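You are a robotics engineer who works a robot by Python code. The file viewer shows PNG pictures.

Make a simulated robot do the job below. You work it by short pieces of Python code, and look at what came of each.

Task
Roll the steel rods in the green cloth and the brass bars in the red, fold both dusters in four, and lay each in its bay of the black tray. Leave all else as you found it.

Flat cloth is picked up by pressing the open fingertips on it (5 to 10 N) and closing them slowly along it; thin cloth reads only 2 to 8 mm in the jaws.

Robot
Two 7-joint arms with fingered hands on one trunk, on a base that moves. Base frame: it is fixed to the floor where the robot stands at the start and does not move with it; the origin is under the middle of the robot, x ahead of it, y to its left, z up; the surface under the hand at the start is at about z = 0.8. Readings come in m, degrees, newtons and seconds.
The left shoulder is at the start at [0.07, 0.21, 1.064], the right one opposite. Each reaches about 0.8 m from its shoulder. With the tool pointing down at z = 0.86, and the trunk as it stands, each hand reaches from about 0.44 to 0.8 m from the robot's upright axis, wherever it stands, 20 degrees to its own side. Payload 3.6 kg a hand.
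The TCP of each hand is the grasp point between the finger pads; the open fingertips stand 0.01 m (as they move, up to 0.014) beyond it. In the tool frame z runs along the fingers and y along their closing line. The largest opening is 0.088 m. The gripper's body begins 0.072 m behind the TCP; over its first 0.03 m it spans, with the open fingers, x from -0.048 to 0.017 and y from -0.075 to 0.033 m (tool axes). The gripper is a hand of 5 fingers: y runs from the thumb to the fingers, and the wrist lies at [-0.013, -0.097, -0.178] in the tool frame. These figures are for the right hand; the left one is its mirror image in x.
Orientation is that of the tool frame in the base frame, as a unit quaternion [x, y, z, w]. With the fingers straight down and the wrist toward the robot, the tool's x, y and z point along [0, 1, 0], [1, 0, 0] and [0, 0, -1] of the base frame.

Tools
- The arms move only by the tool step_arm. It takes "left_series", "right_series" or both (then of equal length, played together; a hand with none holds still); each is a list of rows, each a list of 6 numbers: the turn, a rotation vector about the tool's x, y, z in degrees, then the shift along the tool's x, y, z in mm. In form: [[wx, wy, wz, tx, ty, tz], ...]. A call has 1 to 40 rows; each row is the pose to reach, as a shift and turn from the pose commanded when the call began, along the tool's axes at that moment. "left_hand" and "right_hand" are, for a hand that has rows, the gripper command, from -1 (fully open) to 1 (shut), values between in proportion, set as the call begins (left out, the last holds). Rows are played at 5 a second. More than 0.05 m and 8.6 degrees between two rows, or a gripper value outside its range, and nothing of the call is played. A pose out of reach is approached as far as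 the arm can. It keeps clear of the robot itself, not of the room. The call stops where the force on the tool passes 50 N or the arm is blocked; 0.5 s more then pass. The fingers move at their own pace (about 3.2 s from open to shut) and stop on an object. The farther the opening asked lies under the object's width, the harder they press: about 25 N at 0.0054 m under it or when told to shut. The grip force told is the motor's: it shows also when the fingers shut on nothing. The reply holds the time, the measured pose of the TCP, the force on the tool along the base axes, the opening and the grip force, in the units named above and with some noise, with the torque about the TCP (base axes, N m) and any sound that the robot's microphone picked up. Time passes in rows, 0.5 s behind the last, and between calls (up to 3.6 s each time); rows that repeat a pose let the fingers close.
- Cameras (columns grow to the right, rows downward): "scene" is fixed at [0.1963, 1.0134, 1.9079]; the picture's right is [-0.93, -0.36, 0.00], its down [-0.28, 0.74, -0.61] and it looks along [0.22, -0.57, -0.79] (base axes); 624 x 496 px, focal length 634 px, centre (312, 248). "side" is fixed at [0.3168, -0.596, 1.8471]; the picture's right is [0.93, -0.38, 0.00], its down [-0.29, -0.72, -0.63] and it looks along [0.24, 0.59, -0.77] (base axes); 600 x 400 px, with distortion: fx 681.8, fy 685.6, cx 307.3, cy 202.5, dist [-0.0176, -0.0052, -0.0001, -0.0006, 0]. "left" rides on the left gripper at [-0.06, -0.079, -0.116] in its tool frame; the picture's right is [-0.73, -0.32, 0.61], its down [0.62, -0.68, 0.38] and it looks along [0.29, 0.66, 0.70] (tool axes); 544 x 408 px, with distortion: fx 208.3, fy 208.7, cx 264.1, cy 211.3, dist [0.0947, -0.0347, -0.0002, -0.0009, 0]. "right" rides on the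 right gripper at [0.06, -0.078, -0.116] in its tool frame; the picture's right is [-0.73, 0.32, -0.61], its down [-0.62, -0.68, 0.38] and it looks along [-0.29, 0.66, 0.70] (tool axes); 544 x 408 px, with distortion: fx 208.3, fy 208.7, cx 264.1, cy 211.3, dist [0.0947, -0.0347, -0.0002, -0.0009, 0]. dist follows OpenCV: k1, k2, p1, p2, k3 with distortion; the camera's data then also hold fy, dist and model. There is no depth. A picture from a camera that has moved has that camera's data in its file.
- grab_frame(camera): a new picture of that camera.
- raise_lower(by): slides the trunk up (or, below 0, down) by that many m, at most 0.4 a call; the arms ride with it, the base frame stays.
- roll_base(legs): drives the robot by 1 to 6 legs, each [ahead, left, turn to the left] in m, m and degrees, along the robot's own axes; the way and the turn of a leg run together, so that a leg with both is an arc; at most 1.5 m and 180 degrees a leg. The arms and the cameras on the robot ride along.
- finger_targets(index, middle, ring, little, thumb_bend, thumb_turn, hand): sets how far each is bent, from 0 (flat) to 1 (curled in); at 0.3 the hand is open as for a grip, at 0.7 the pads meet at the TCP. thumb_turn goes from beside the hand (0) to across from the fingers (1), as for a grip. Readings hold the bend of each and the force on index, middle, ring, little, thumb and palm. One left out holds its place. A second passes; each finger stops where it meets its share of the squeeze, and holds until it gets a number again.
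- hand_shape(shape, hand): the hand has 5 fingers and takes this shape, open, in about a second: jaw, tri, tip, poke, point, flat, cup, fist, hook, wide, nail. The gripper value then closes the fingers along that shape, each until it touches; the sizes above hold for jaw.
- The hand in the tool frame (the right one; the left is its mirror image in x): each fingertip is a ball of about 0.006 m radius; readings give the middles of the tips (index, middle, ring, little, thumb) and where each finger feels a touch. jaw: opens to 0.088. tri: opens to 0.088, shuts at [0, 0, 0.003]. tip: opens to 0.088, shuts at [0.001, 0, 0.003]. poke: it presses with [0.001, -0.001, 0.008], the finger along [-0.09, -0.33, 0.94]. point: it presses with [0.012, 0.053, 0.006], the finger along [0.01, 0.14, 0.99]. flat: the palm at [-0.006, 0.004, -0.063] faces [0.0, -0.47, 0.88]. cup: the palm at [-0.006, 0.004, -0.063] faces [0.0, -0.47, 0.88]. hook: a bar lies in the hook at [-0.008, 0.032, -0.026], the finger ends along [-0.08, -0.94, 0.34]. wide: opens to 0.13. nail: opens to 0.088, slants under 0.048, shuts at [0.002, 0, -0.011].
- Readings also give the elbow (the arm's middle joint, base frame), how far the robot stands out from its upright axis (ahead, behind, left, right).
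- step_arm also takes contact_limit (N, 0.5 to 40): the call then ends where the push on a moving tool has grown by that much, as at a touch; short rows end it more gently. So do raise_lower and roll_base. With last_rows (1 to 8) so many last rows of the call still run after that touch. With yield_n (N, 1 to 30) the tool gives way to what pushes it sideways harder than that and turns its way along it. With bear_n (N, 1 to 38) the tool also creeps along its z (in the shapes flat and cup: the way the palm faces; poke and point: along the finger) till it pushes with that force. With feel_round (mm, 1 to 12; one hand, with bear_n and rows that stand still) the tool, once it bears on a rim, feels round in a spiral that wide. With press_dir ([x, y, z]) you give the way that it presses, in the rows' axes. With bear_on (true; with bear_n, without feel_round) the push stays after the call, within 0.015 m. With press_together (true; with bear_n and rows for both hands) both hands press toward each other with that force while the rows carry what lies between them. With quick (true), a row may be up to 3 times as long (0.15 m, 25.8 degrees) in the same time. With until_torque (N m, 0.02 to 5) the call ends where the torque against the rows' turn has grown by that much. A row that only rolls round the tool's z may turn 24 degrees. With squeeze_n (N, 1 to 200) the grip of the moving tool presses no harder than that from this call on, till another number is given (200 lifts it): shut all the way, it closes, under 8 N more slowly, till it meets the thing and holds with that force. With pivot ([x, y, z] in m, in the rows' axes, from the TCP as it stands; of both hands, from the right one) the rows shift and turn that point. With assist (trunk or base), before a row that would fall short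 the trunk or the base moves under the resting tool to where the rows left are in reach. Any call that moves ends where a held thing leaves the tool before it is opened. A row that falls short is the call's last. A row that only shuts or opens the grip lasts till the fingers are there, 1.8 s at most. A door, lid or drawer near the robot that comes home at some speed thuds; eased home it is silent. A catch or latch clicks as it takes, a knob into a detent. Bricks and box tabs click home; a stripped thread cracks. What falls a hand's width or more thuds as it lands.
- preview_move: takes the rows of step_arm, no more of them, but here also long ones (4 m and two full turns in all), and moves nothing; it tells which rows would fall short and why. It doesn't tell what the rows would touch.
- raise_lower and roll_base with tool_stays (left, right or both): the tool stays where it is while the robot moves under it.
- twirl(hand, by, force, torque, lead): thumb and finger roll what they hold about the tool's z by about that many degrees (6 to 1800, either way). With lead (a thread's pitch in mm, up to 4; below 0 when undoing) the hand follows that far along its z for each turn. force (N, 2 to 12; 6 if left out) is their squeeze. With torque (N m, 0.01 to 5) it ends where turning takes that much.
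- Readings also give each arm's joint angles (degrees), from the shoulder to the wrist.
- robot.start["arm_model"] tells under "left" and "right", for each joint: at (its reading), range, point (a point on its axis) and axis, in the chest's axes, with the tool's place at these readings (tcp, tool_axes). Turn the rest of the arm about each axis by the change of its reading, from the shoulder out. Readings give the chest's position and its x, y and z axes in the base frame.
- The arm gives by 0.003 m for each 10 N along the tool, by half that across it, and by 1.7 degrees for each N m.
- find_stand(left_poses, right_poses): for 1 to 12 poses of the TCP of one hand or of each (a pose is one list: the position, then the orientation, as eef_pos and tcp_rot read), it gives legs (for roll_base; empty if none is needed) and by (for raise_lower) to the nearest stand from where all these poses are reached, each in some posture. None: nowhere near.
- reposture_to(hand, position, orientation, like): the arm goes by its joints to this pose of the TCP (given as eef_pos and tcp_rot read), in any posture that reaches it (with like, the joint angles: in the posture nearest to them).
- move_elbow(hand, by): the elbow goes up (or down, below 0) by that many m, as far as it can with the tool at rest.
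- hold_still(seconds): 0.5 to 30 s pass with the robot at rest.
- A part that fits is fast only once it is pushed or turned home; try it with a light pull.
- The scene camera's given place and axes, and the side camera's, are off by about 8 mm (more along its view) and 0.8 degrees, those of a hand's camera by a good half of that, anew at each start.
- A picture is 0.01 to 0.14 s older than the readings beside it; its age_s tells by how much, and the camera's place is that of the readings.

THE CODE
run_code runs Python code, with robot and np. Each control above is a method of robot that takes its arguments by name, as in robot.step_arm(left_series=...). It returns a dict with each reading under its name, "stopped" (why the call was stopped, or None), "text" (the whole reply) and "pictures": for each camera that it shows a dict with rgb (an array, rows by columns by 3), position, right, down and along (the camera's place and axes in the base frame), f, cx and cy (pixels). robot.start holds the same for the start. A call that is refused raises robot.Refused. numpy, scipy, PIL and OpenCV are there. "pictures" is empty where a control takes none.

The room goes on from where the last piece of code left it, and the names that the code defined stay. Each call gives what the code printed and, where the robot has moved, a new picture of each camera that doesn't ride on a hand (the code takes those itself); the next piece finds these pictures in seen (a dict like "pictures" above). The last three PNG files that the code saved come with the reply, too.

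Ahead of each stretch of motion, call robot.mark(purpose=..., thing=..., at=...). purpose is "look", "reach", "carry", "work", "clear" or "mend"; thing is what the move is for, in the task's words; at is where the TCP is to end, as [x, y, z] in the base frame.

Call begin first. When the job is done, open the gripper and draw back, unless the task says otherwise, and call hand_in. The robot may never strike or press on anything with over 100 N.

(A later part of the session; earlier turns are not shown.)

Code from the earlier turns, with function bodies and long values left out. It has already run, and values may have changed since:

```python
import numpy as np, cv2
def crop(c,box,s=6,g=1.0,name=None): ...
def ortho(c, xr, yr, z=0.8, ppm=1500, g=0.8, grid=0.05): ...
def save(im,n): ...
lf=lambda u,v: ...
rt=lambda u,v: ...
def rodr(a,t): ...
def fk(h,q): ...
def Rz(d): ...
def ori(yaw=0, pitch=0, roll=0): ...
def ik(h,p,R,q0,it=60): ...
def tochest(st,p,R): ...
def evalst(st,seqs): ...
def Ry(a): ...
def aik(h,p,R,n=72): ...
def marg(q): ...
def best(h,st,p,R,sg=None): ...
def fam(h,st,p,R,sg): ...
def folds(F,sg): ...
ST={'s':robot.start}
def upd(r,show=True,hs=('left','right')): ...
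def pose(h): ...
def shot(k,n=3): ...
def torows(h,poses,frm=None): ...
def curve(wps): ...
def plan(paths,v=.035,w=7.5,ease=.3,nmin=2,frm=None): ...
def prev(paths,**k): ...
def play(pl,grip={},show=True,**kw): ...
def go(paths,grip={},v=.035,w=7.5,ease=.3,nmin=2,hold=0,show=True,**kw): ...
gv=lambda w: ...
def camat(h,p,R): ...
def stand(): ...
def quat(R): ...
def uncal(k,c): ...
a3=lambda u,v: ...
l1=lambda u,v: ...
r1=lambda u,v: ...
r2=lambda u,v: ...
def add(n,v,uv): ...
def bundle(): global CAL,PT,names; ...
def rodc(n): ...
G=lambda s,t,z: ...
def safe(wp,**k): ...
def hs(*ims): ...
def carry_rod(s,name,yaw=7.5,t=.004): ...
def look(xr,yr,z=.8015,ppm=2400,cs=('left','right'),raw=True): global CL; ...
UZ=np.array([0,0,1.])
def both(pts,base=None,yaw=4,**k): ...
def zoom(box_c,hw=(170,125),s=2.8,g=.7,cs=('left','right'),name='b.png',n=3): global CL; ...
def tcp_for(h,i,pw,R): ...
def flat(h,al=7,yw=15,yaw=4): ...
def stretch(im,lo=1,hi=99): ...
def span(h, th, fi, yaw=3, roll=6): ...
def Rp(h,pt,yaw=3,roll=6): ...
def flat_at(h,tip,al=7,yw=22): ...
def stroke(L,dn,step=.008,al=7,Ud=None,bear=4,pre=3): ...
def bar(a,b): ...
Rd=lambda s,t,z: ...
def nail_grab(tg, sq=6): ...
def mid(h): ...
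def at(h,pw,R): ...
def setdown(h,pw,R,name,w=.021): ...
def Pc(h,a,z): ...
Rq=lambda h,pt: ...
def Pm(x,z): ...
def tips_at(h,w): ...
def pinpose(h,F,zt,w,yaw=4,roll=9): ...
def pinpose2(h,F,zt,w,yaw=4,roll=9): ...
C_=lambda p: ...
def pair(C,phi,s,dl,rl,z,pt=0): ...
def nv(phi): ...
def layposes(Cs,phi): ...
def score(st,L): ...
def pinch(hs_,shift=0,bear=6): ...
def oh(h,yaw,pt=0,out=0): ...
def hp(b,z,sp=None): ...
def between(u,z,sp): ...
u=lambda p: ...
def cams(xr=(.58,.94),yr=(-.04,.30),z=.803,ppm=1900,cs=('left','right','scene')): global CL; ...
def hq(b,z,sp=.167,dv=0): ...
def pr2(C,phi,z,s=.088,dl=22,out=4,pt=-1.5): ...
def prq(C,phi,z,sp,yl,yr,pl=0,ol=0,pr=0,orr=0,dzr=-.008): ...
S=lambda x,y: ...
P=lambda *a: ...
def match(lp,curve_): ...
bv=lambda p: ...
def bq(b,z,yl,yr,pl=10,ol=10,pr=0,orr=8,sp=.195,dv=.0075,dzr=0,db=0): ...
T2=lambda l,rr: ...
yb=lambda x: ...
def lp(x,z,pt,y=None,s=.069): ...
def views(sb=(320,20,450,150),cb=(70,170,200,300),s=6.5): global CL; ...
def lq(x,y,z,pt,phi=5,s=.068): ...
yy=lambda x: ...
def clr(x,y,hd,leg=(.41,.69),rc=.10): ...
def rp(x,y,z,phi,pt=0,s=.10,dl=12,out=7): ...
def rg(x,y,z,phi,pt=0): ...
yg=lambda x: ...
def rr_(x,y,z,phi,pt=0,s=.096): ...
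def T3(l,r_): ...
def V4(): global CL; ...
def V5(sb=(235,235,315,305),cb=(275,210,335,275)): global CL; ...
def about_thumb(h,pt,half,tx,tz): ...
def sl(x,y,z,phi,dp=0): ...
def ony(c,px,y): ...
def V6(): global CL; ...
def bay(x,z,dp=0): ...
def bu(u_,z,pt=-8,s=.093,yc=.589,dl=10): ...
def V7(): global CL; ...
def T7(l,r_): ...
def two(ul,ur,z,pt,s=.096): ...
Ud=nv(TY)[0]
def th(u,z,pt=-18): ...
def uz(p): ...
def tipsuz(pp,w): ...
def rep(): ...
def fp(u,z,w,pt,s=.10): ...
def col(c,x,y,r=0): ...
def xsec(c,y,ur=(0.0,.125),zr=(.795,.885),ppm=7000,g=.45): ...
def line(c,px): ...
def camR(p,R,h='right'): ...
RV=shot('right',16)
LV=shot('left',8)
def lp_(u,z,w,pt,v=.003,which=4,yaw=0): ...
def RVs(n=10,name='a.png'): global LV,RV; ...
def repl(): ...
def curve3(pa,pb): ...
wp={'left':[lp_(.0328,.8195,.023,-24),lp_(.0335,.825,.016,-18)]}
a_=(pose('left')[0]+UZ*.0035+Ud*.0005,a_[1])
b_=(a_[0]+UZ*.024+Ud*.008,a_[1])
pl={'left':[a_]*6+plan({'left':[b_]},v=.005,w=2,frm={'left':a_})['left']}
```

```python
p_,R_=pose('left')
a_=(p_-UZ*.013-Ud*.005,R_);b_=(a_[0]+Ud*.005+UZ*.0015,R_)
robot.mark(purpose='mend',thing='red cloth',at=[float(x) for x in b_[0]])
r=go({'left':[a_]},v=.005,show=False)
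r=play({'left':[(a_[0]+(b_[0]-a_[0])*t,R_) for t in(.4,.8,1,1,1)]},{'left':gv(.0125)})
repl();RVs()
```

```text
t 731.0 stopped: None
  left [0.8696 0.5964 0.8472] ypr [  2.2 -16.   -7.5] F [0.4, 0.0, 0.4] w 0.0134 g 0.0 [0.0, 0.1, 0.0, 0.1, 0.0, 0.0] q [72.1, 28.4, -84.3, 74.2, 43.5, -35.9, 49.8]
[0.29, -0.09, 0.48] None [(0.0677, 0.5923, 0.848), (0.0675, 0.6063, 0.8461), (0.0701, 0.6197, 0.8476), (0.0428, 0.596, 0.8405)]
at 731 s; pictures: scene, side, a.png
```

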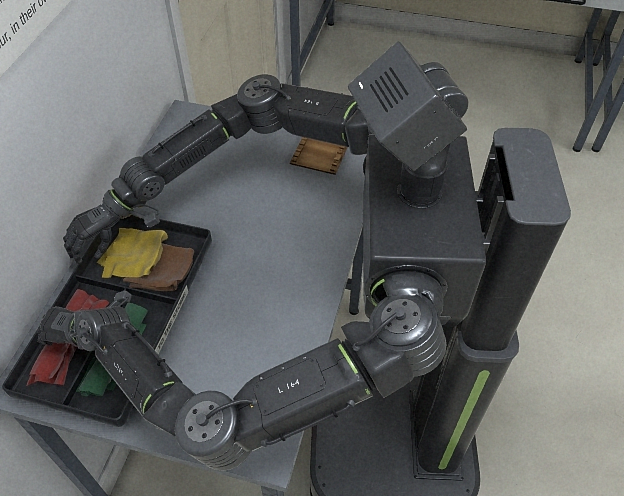

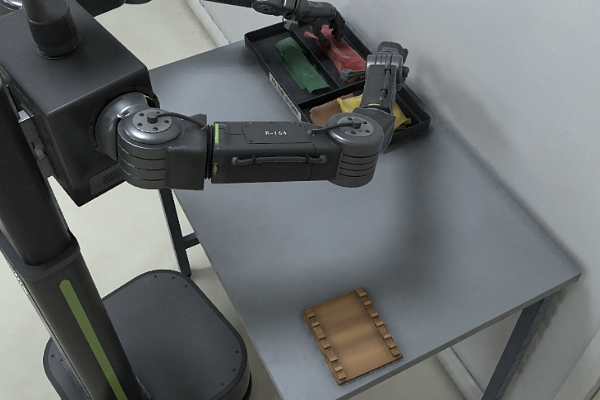

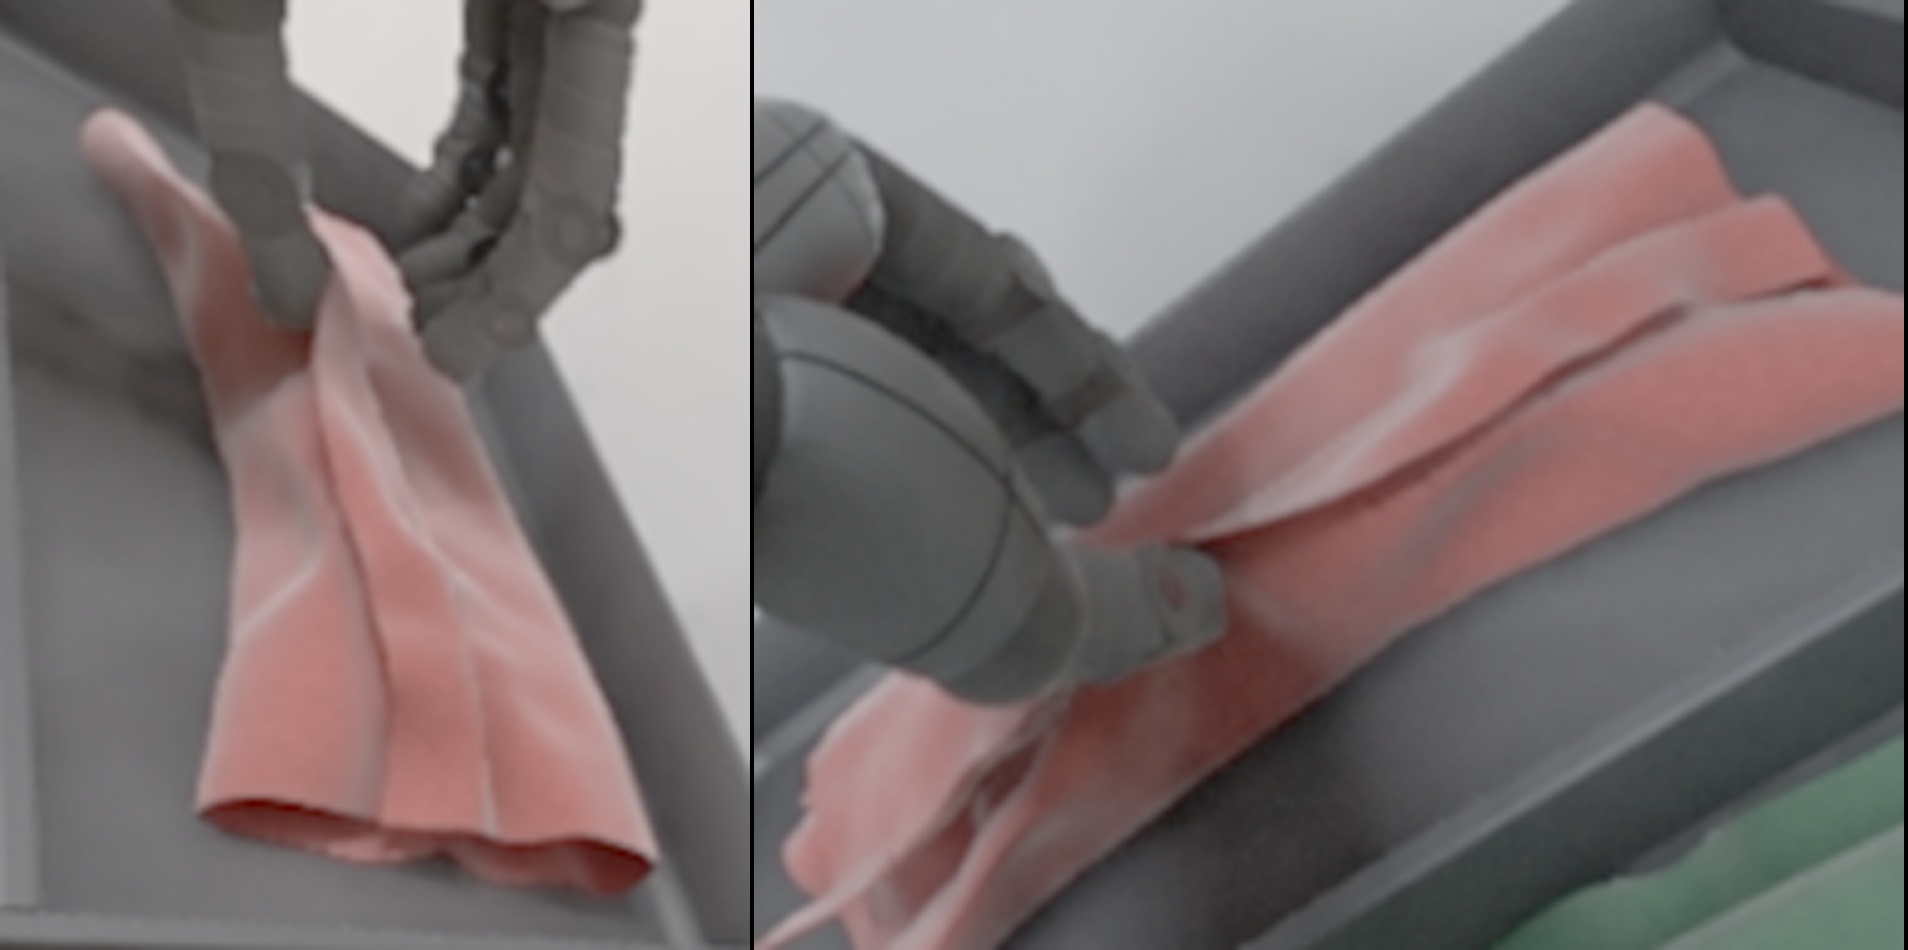

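```python
save(hs(xsec(RV,.003,ur=(.02,.10),zr=(.80,.87),ppm=11000,g=.45),crop(LV,(235,205,330,275),9,.45)),'a.png')
curve3([(330,270),(318,330),(315,380),(335,480),(365,570),(388,700),(383,820)],[(1070,540),(1130,543),(1200,543),(1330,505),(1450,445),(1560,375),(1680,305),(1830,275)])
```

```text
(330, 270) (0.0461, 0.5921, 0.8476) 0.2 [1158.  543.]
(318, 330) (0.0448, 0.5804, 0.841) 0.0 [1249.  529.]
(315, 380) (0.0446, 0.5708, 0.8365) 0.0 [1318.  508.]
(335, 480) (0.0485, 0.5543, 0.8287) 0.0 [1425.  457.]
(365, 570) (0.0558, 0.5437, 0.82) 0.0 [1488.  421.]
(388, 700) (0.0536, 0.5109, 0.8193) 0.0 [1683.  304.]
(383, 820) (0.0551, 0.4942, 0.8081) 0.2 [1800.  281.]
at 731 s; pictures: a.png
```

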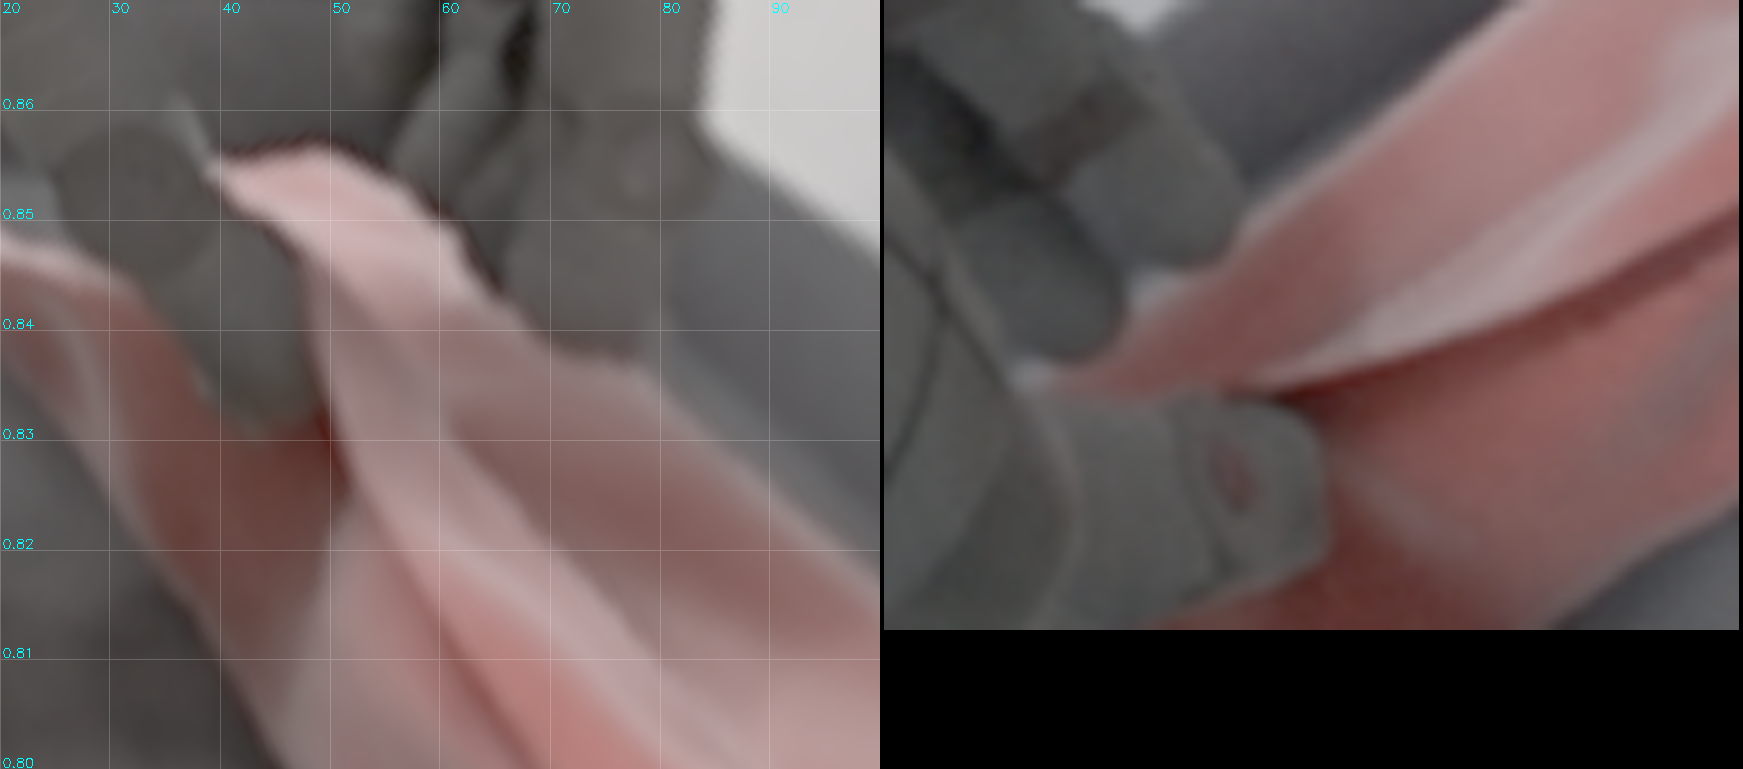

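```python
p_,R_=pose('left')
a_=(p_-UZ*.0055,R_);b_=(a_[0]-Ud*.005,R_);c_=(b_[0]+UZ*.016+Ud*.010,R_)
robot.mark(purpose='work',thing='red cloth',at=[float(x) for x in c_[0]])
r=play({'left':[(p_-UZ*.003,R_),a_]},show=False)
RV=shot('right',6);im0=xsec(RV,.003,ur=(.02,.10),zr=(.80,.87),ppm=9000,g=.45)
pl={'left':[(a_[0]-Ud*.003,R_),b_,b_,b_,b_,b_]+plan({'left':[c_]},v=.005,w=2,frm={'left':b_})['left']};pl['left']+=[pl['left'][-1]]*2
r=play(pl,{'left':1},squeeze_n=18)
repl();RVs()
save(hs(im0,xsec(RV,.003,ur=(.02,.10),zr=(.80,.87),ppm=9000,g=.45)),'b.png')
```

```text
t 734.6 stopped: None
  left [0.8745 0.5966 0.8573] ypr [  2.2 -16.   -7.5] F [-0.1, 0.4, -0.6] w 0.0 g 17.7 [0.0, 0.0, 0.1, 0.0, 0.0, 0.1] q [74.1, 27.9, -85.6, 73.3, 45.5, -35.8, 49.5]
[-0.28, 0.42, -0.93] None [(0.0628, 0.5897, 0.8544), (0.0645, 0.6008, 0.8526), (0.0614, 0.6191, 0.8542), (0.0565, 0.594, 0.8522)]
at 735 s; pictures: scene, side, a.png, b.png
```

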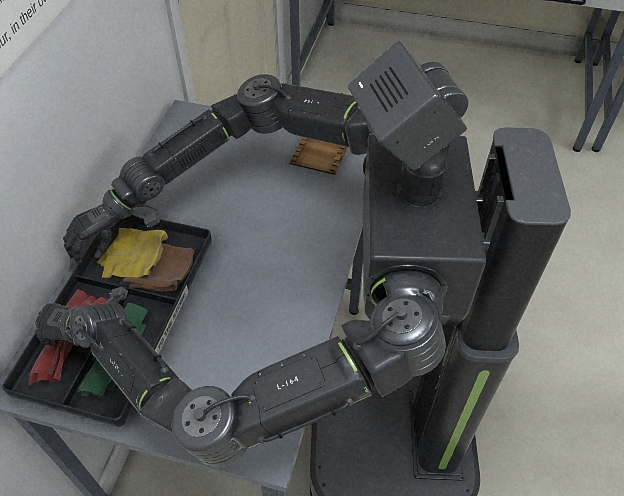

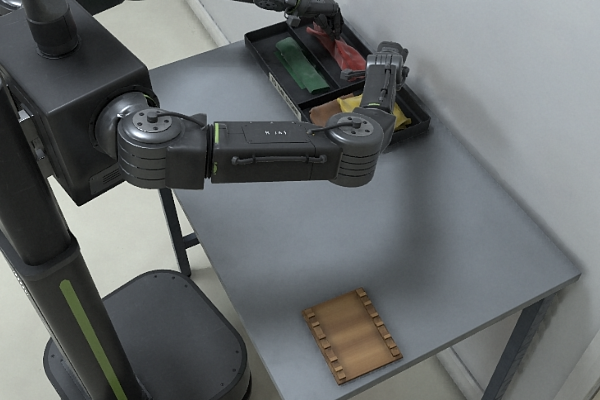

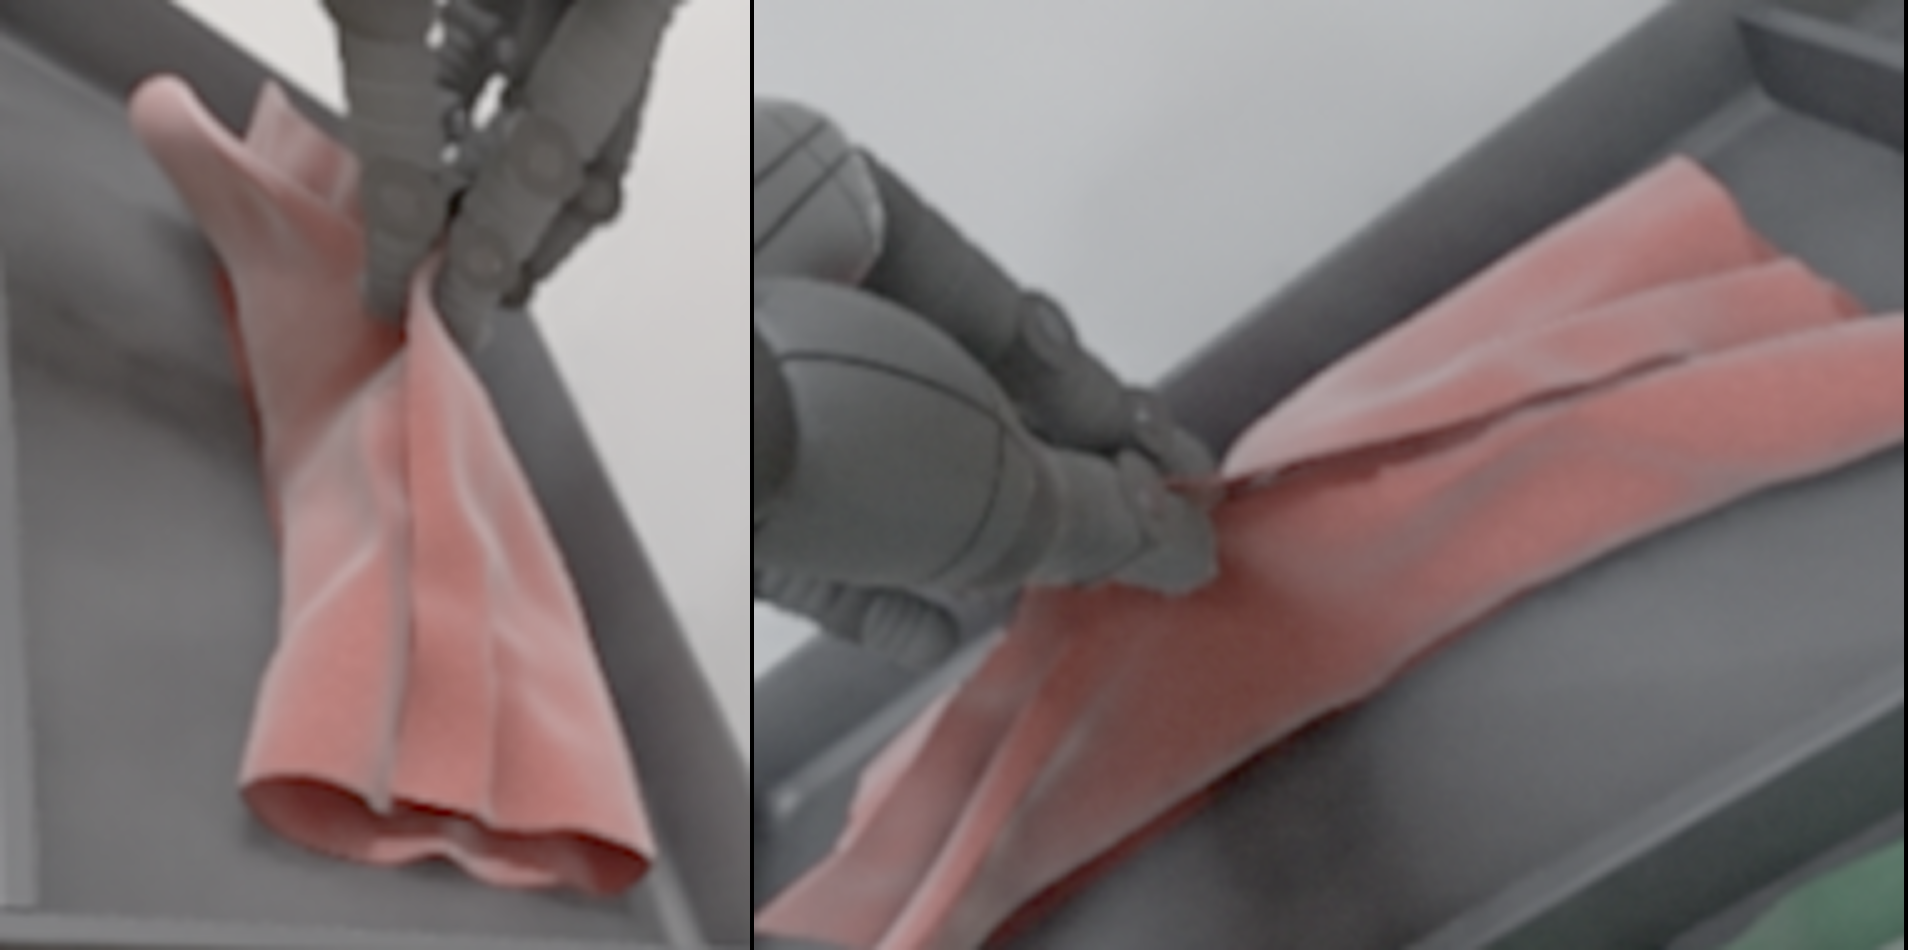

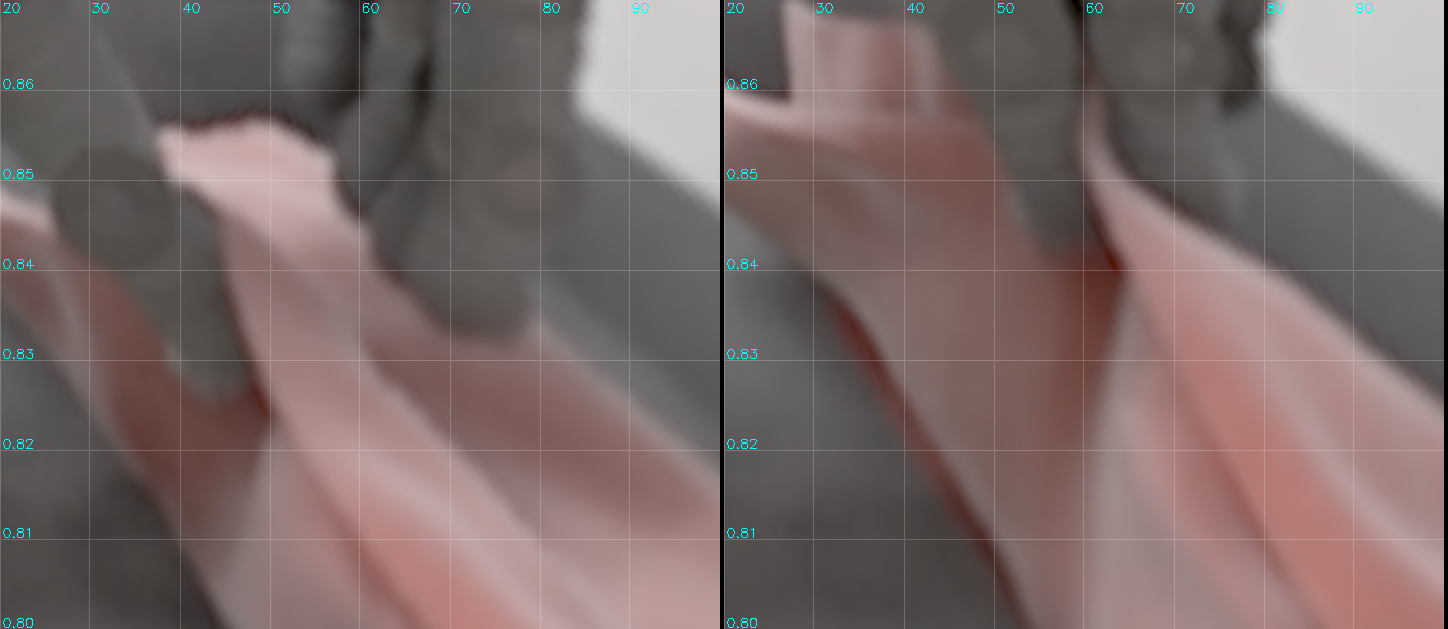

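```python
RV=shot('right',20);LV=shot('left',20);SD=shot('side',12);SC=shot('scene',12)
save(hs(crop(RV,(135,85,200,170),11,.4),crop(LV,(255,205,350,290),11,.4)),'a.png')
save(hs(crop(RV,(125,180,225,240),9,.4),crop(SC,(20,340,75,395),10,.4),crop(LV,(175,240,255,345),5.2,.4)),'b.png')
print(ST['s']['text'])
```

```text
clock: 734.6
left_eef_pos: [0.8745, 0.5966, 0.8573]
left_tcp_rot: [0.692, 0.706, 0.055, 0.143]
left_wrist_force: [-0.1, 0.4, -0.6]
left_mean force: [-0.28, 0.42, -0.93]
left_ft_torque: [-0.03, 0.04, -0.03]
left_width: 0.0
left_finger_force: 17.7
left_shape: jaw
left_bend: [0.67, 0.7, 0.72, 0.72, 0.7, 1.0]
left_finger forces: [0.0, 0.0, 0.1, 0.0, 0.0, 0.1]
left_fingertips: [[-0.0065, 0.0025, 0.0046], [0.0047, 0.0031, 0.0052], [0.0227, -0.0004, 0.0001], [0.0363, -0.0002, -0.0099], [-0.0019, -0.0044, 0.0043]]
left_joint angles: [74.1, 27.9, -85.6, 73.3, 45.5, -35.8, 49.5]
left_elbow: [0.46, 0.735, 1.043]
right_eef_pos: [0.922, 0.4322, 0.8626]
right_tcp_rot: [0.295, 0.935, 0.19, 0.059]
right_wrist_force: [-1.3, -0.9, -0.4]
right_mean force: [-1.28, -0.87, -0.35]
right_ft_torque: [0.11, -0.11, -0.1]
right_width: 0.0277
right_finger_force: 0.0
right_shape: jaw
right_bend: [0.57, 0.57, 0.57, 0.57, 0.56, 1.0]
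right_finger forces: [0.0, 0.0, 0.1, 0.1, 0.0, 0.0]
right_fingertips: [[0.0043, 0.0199, 0.0036], [-0.0087, 0.0194, 0.0045], [-0.0234, 0.0201, 0.0002], [-0.0355, 0.022, -0.0099], [0.0, -0.0215, 0.0024]]
right_joint angles: [77.9, 35.2, -93.9, 73.3, 77.4, -16.9, 6.8]
right_elbow: [0.659, 0.073, 1.061]
left joints allow a turn about the tool's z of: [10.0, -100.0]
trunk travel left (down, up): [-0.654, 0.286]
robot x, y, heading: [0.233, 0.3161, 17.9]
stands out: [0.74, 0.27, 0.4, 0.43]
chest position: [0.2371, 0.3184, 1.1184]
chest axes: [[0.9518, 0.3068, -0.0039], [-0.3068, 0.9518, 0.0002], [0.0038, 0.0011, 1.0]]
at 735 s; pictures: a.png, b.png
```

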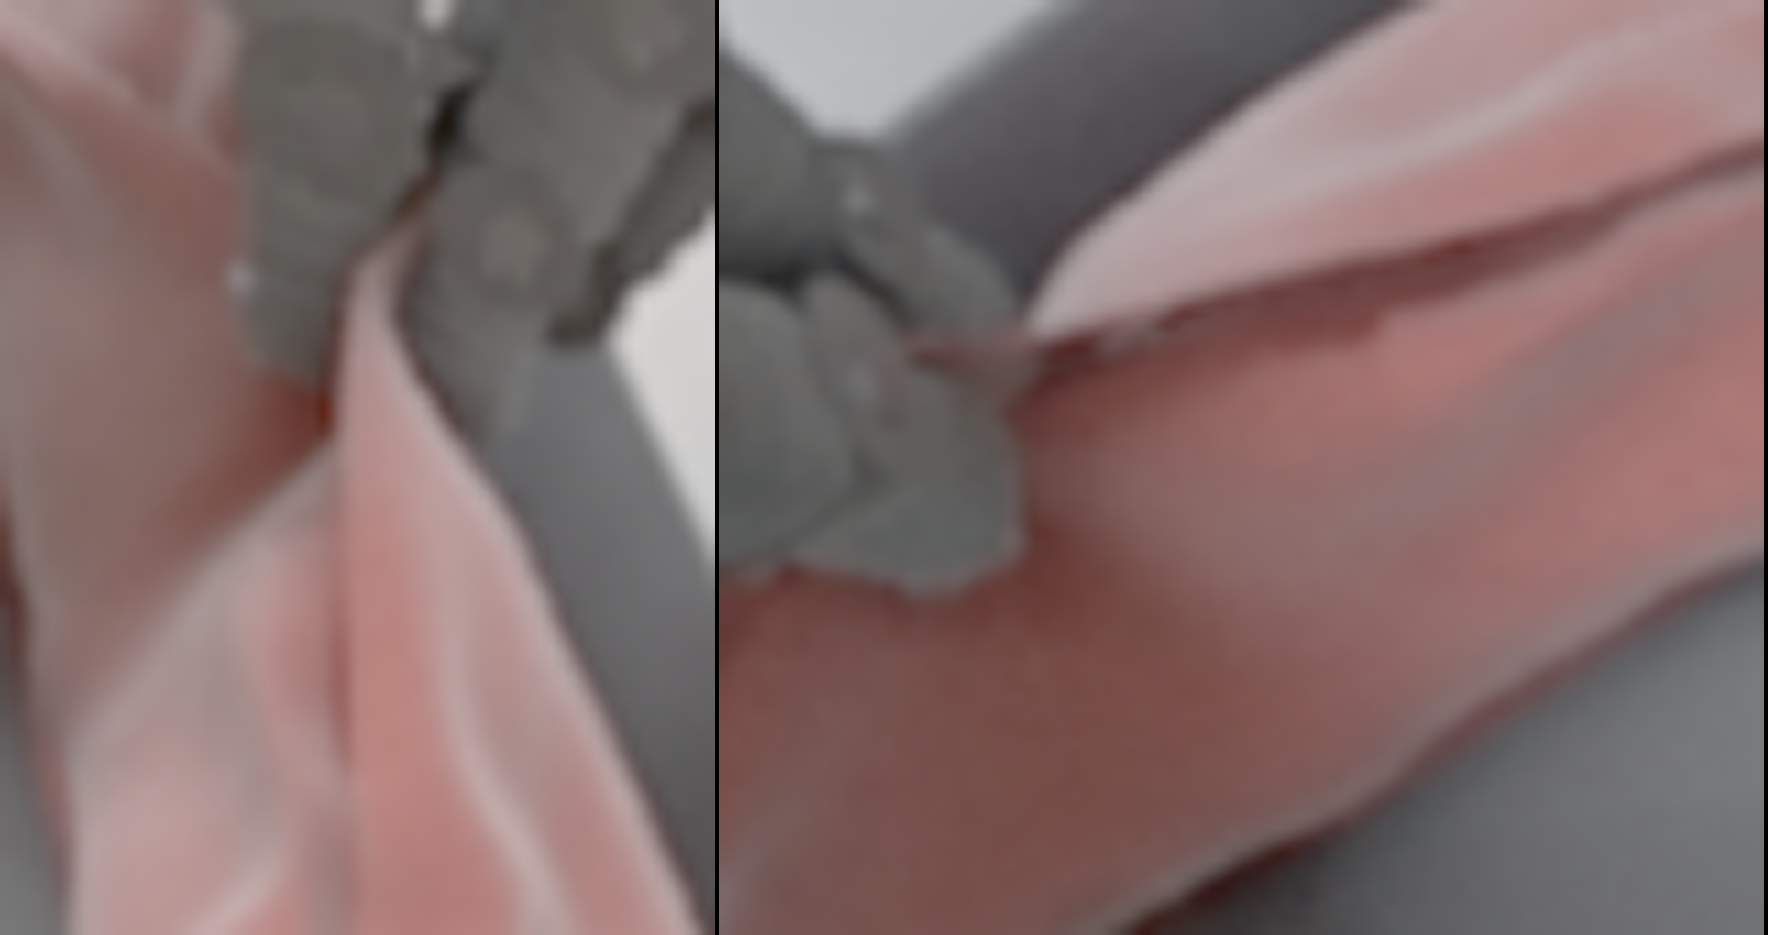

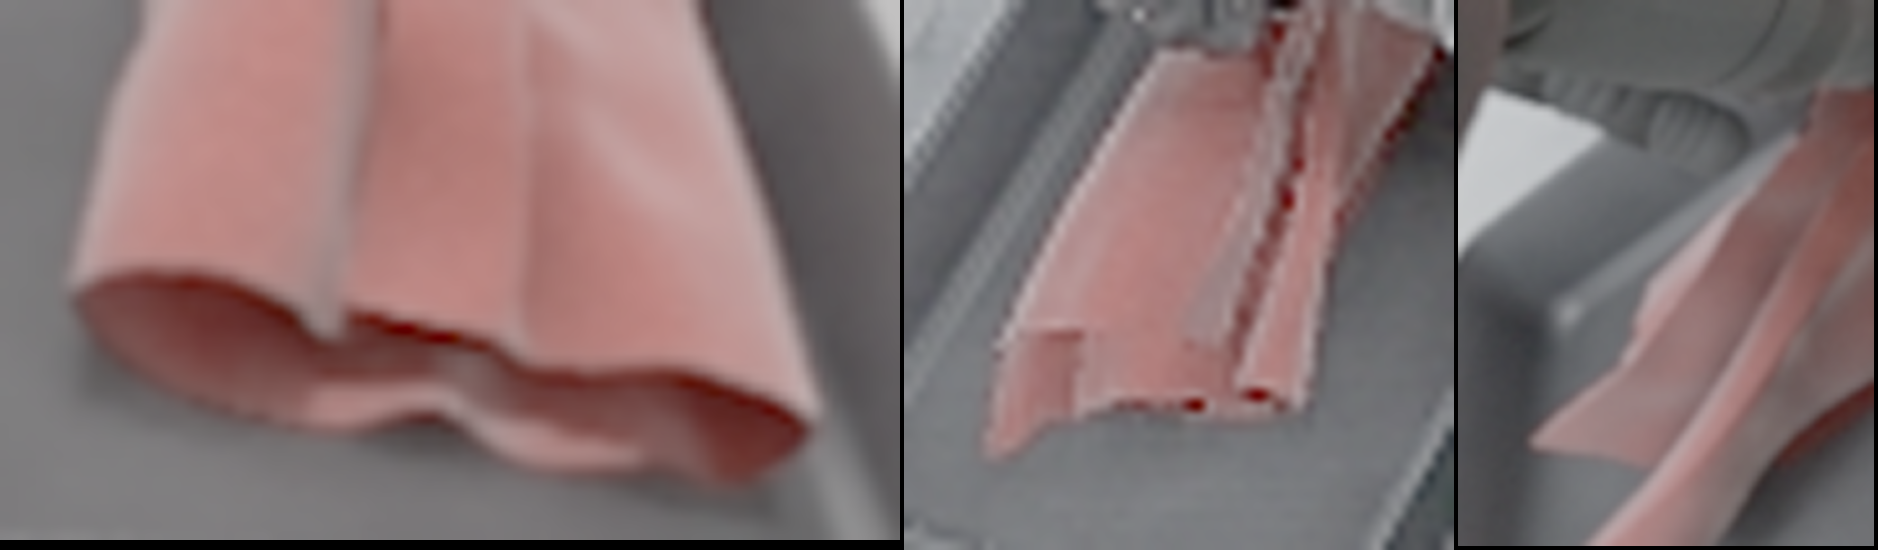

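```python
wp={'left':[lp_(.066,.868,0,-16,which=None),lp_(.062,.878,0,-16,which=None),lp_(.047,.881,0,-16,which=None)]}
print(safe(wp,v=.005,w=2))
robot.mark(purpose='carry',thing='brass bars in the red cloth',at=[float(x) for x in wp['left'][-1][0]])
r=go(wp,v=.005,w=2,hold=2)
repl();RVs()
SD=shot('side',12);SC=shot('scene',12)
save(hs(crop(RV,(105,120,215,240),8,.4),crop(SC,(22,335,82,400),14,.4)),'b.png')
```

```text
True
t 737.9 stopped: None
  left [0.862  0.597  0.8807] ypr [  2.1 -15.8  -7.1] F [0.7, -0.2, -6.1] w 0.0 g 17.9 [0.1, 0.0, 0.1, 0.0, 0.0, 0.1] q [75.7, 30.9, -84.5, 79.5, 45.5, -40.1, 50.6]
[0.63, -0.14, -5.96] None [(0.0504, 0.5901, 0.8778), (0.0519, 0.6026, 0.8765), (0.049, 0.6195, 0.8778), (0.0441, 0.5945, 0.8756)]
at 739 s; pictures: scene, side, a.png, b.png
```

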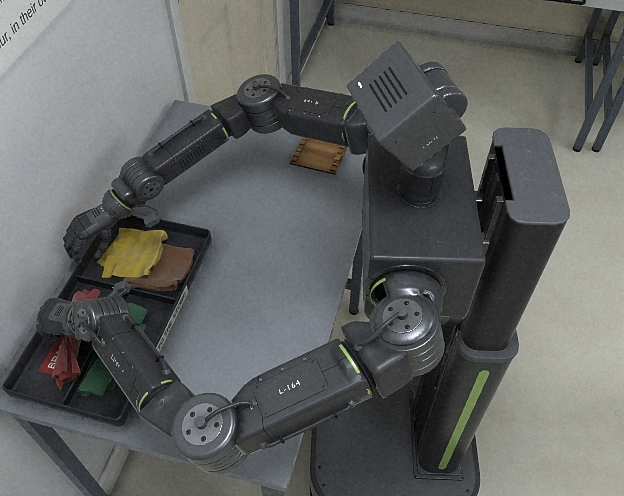

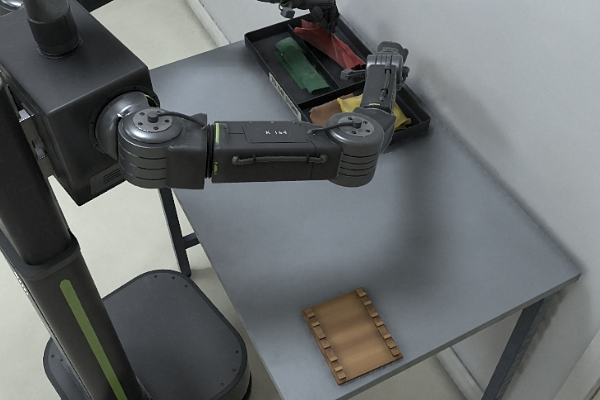

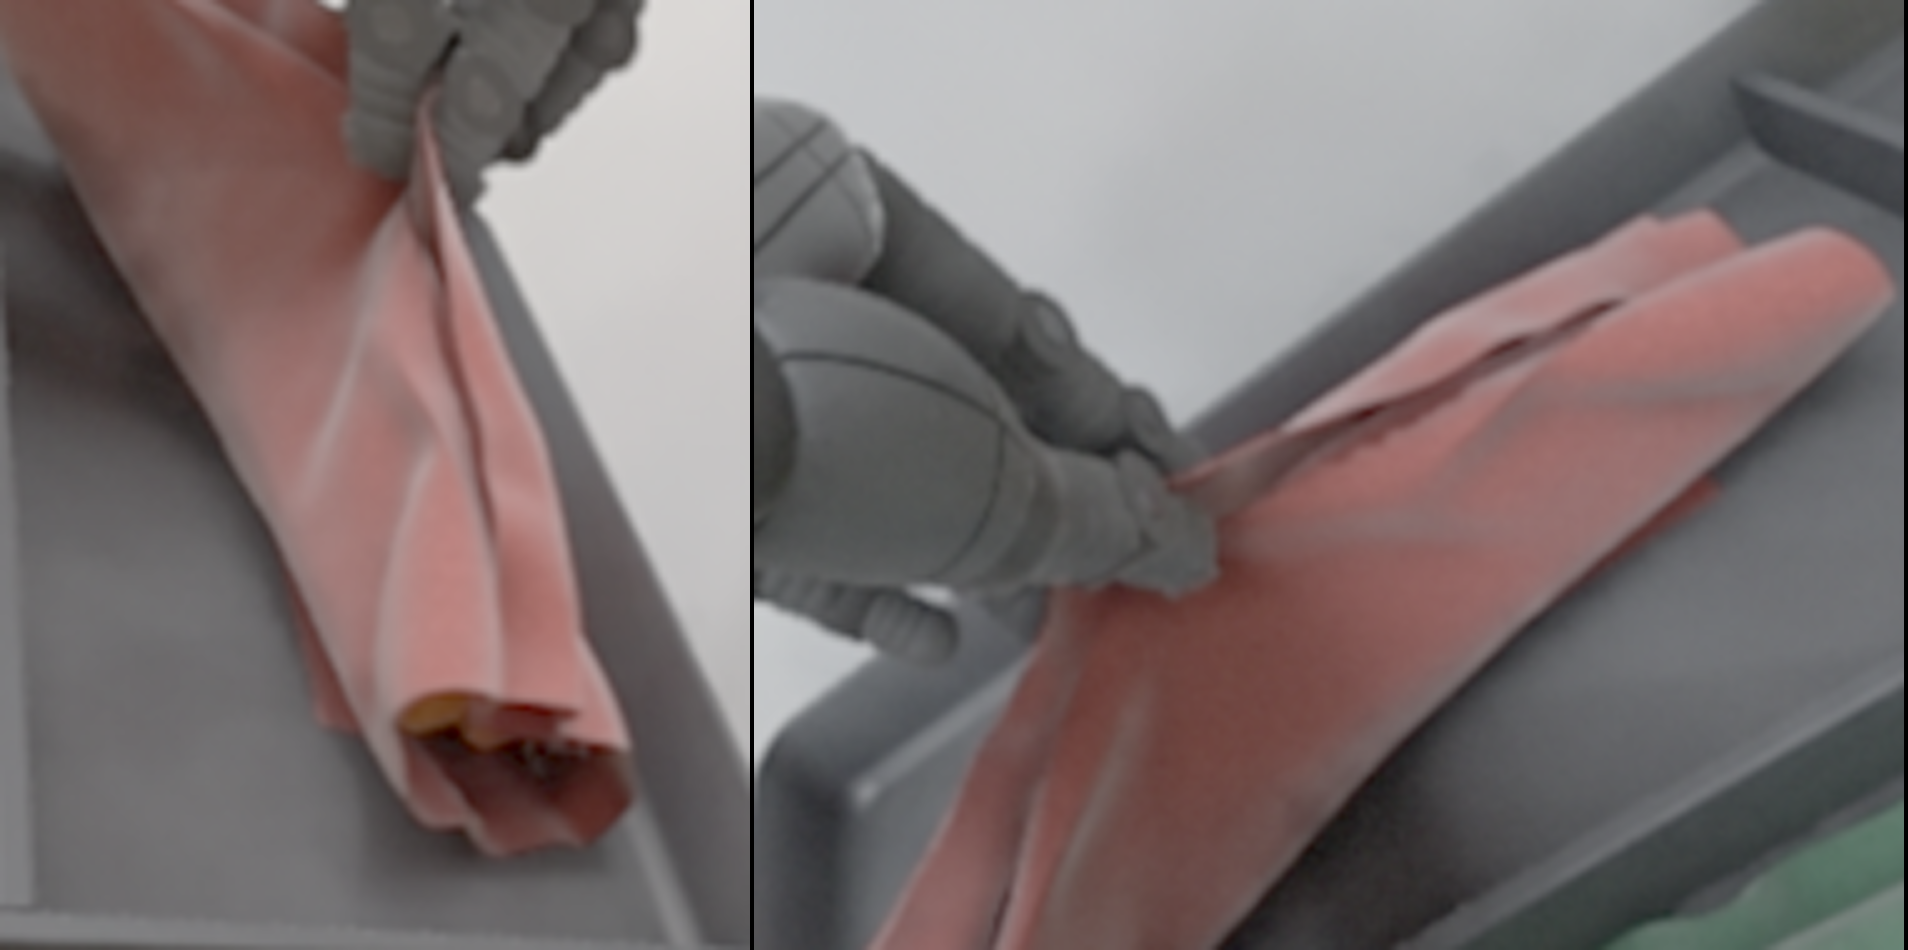

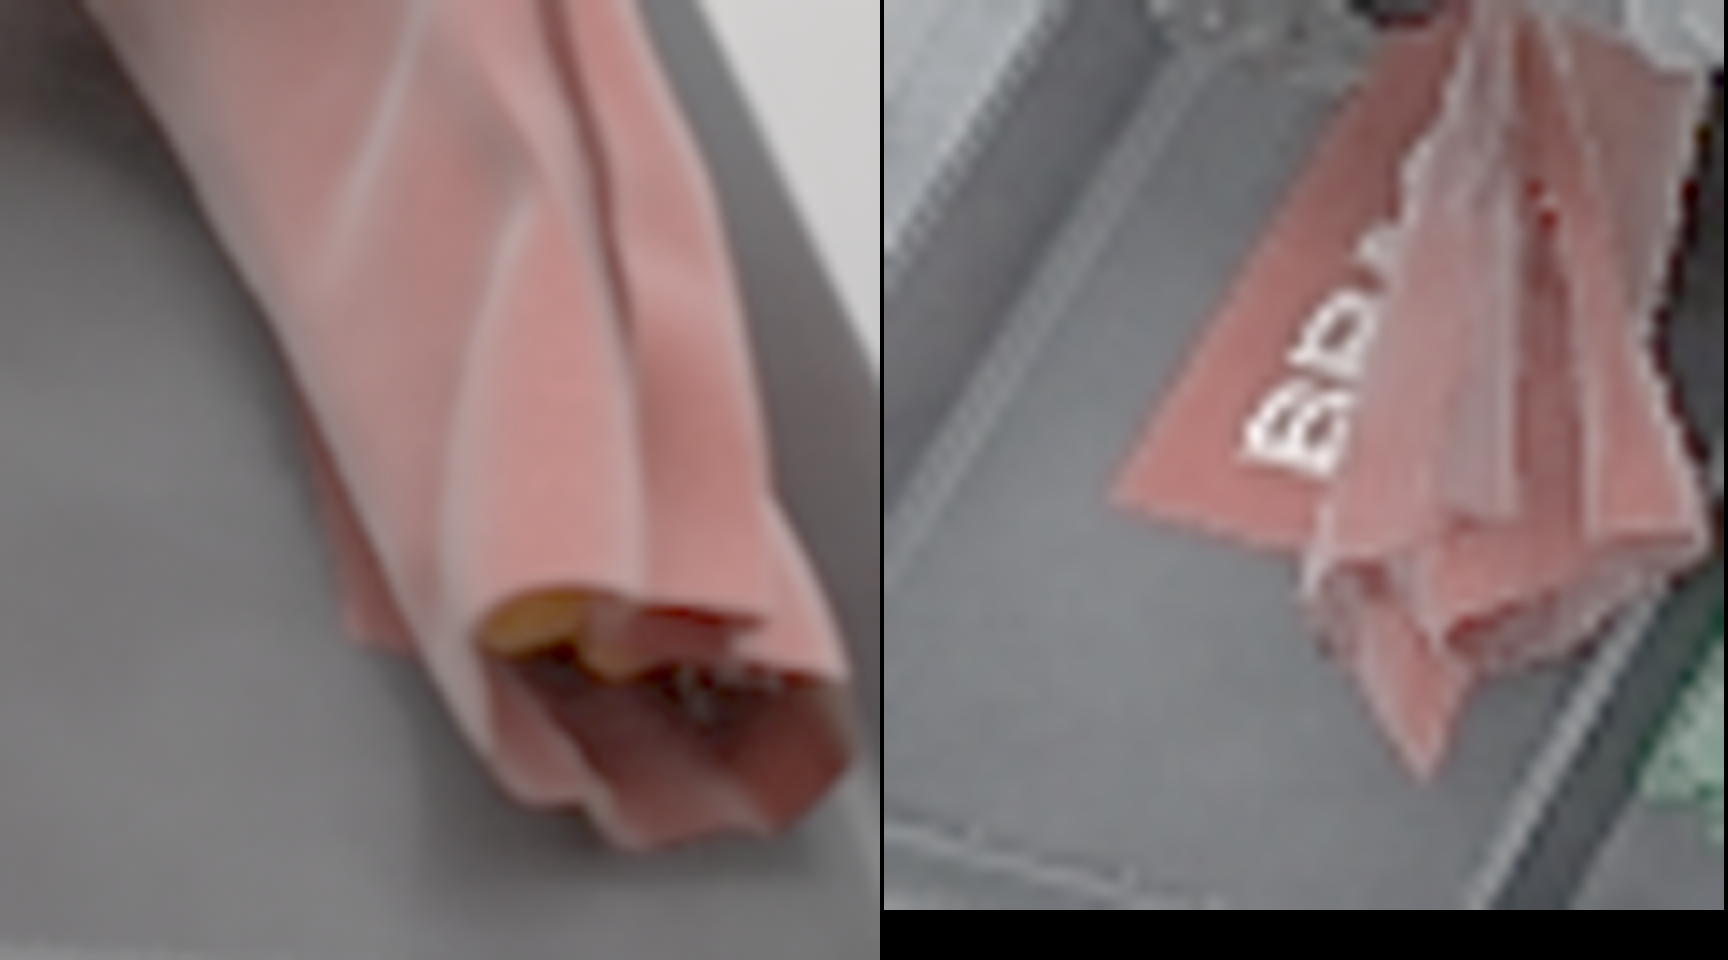

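```python
save(np.vstack([hs(ortho(RV,(.80,.93),(.47,.72),z=.825,ppm=3500,grid=.02,g=.55),ortho(LV,(.80,.93),(.47,.72),z=.825,ppm=3500,grid=.02,g=.55)),hs(ortho(SD,(.80,.93),(.47,.72),z=.825,ppm=3500,grid=.02,g=.55),ortho(SC,(.80,.93),(.47,.72),z=.825,ppm=3500,grid=.02,g=.55))]),'a.png')
save(hs(crop(SD,(285,5,375,90),10,.45),crop(SC,(25,275,115,400),7,.45)),'b.png')
```

```text
at 739 s; pictures: a.png, b.png
```

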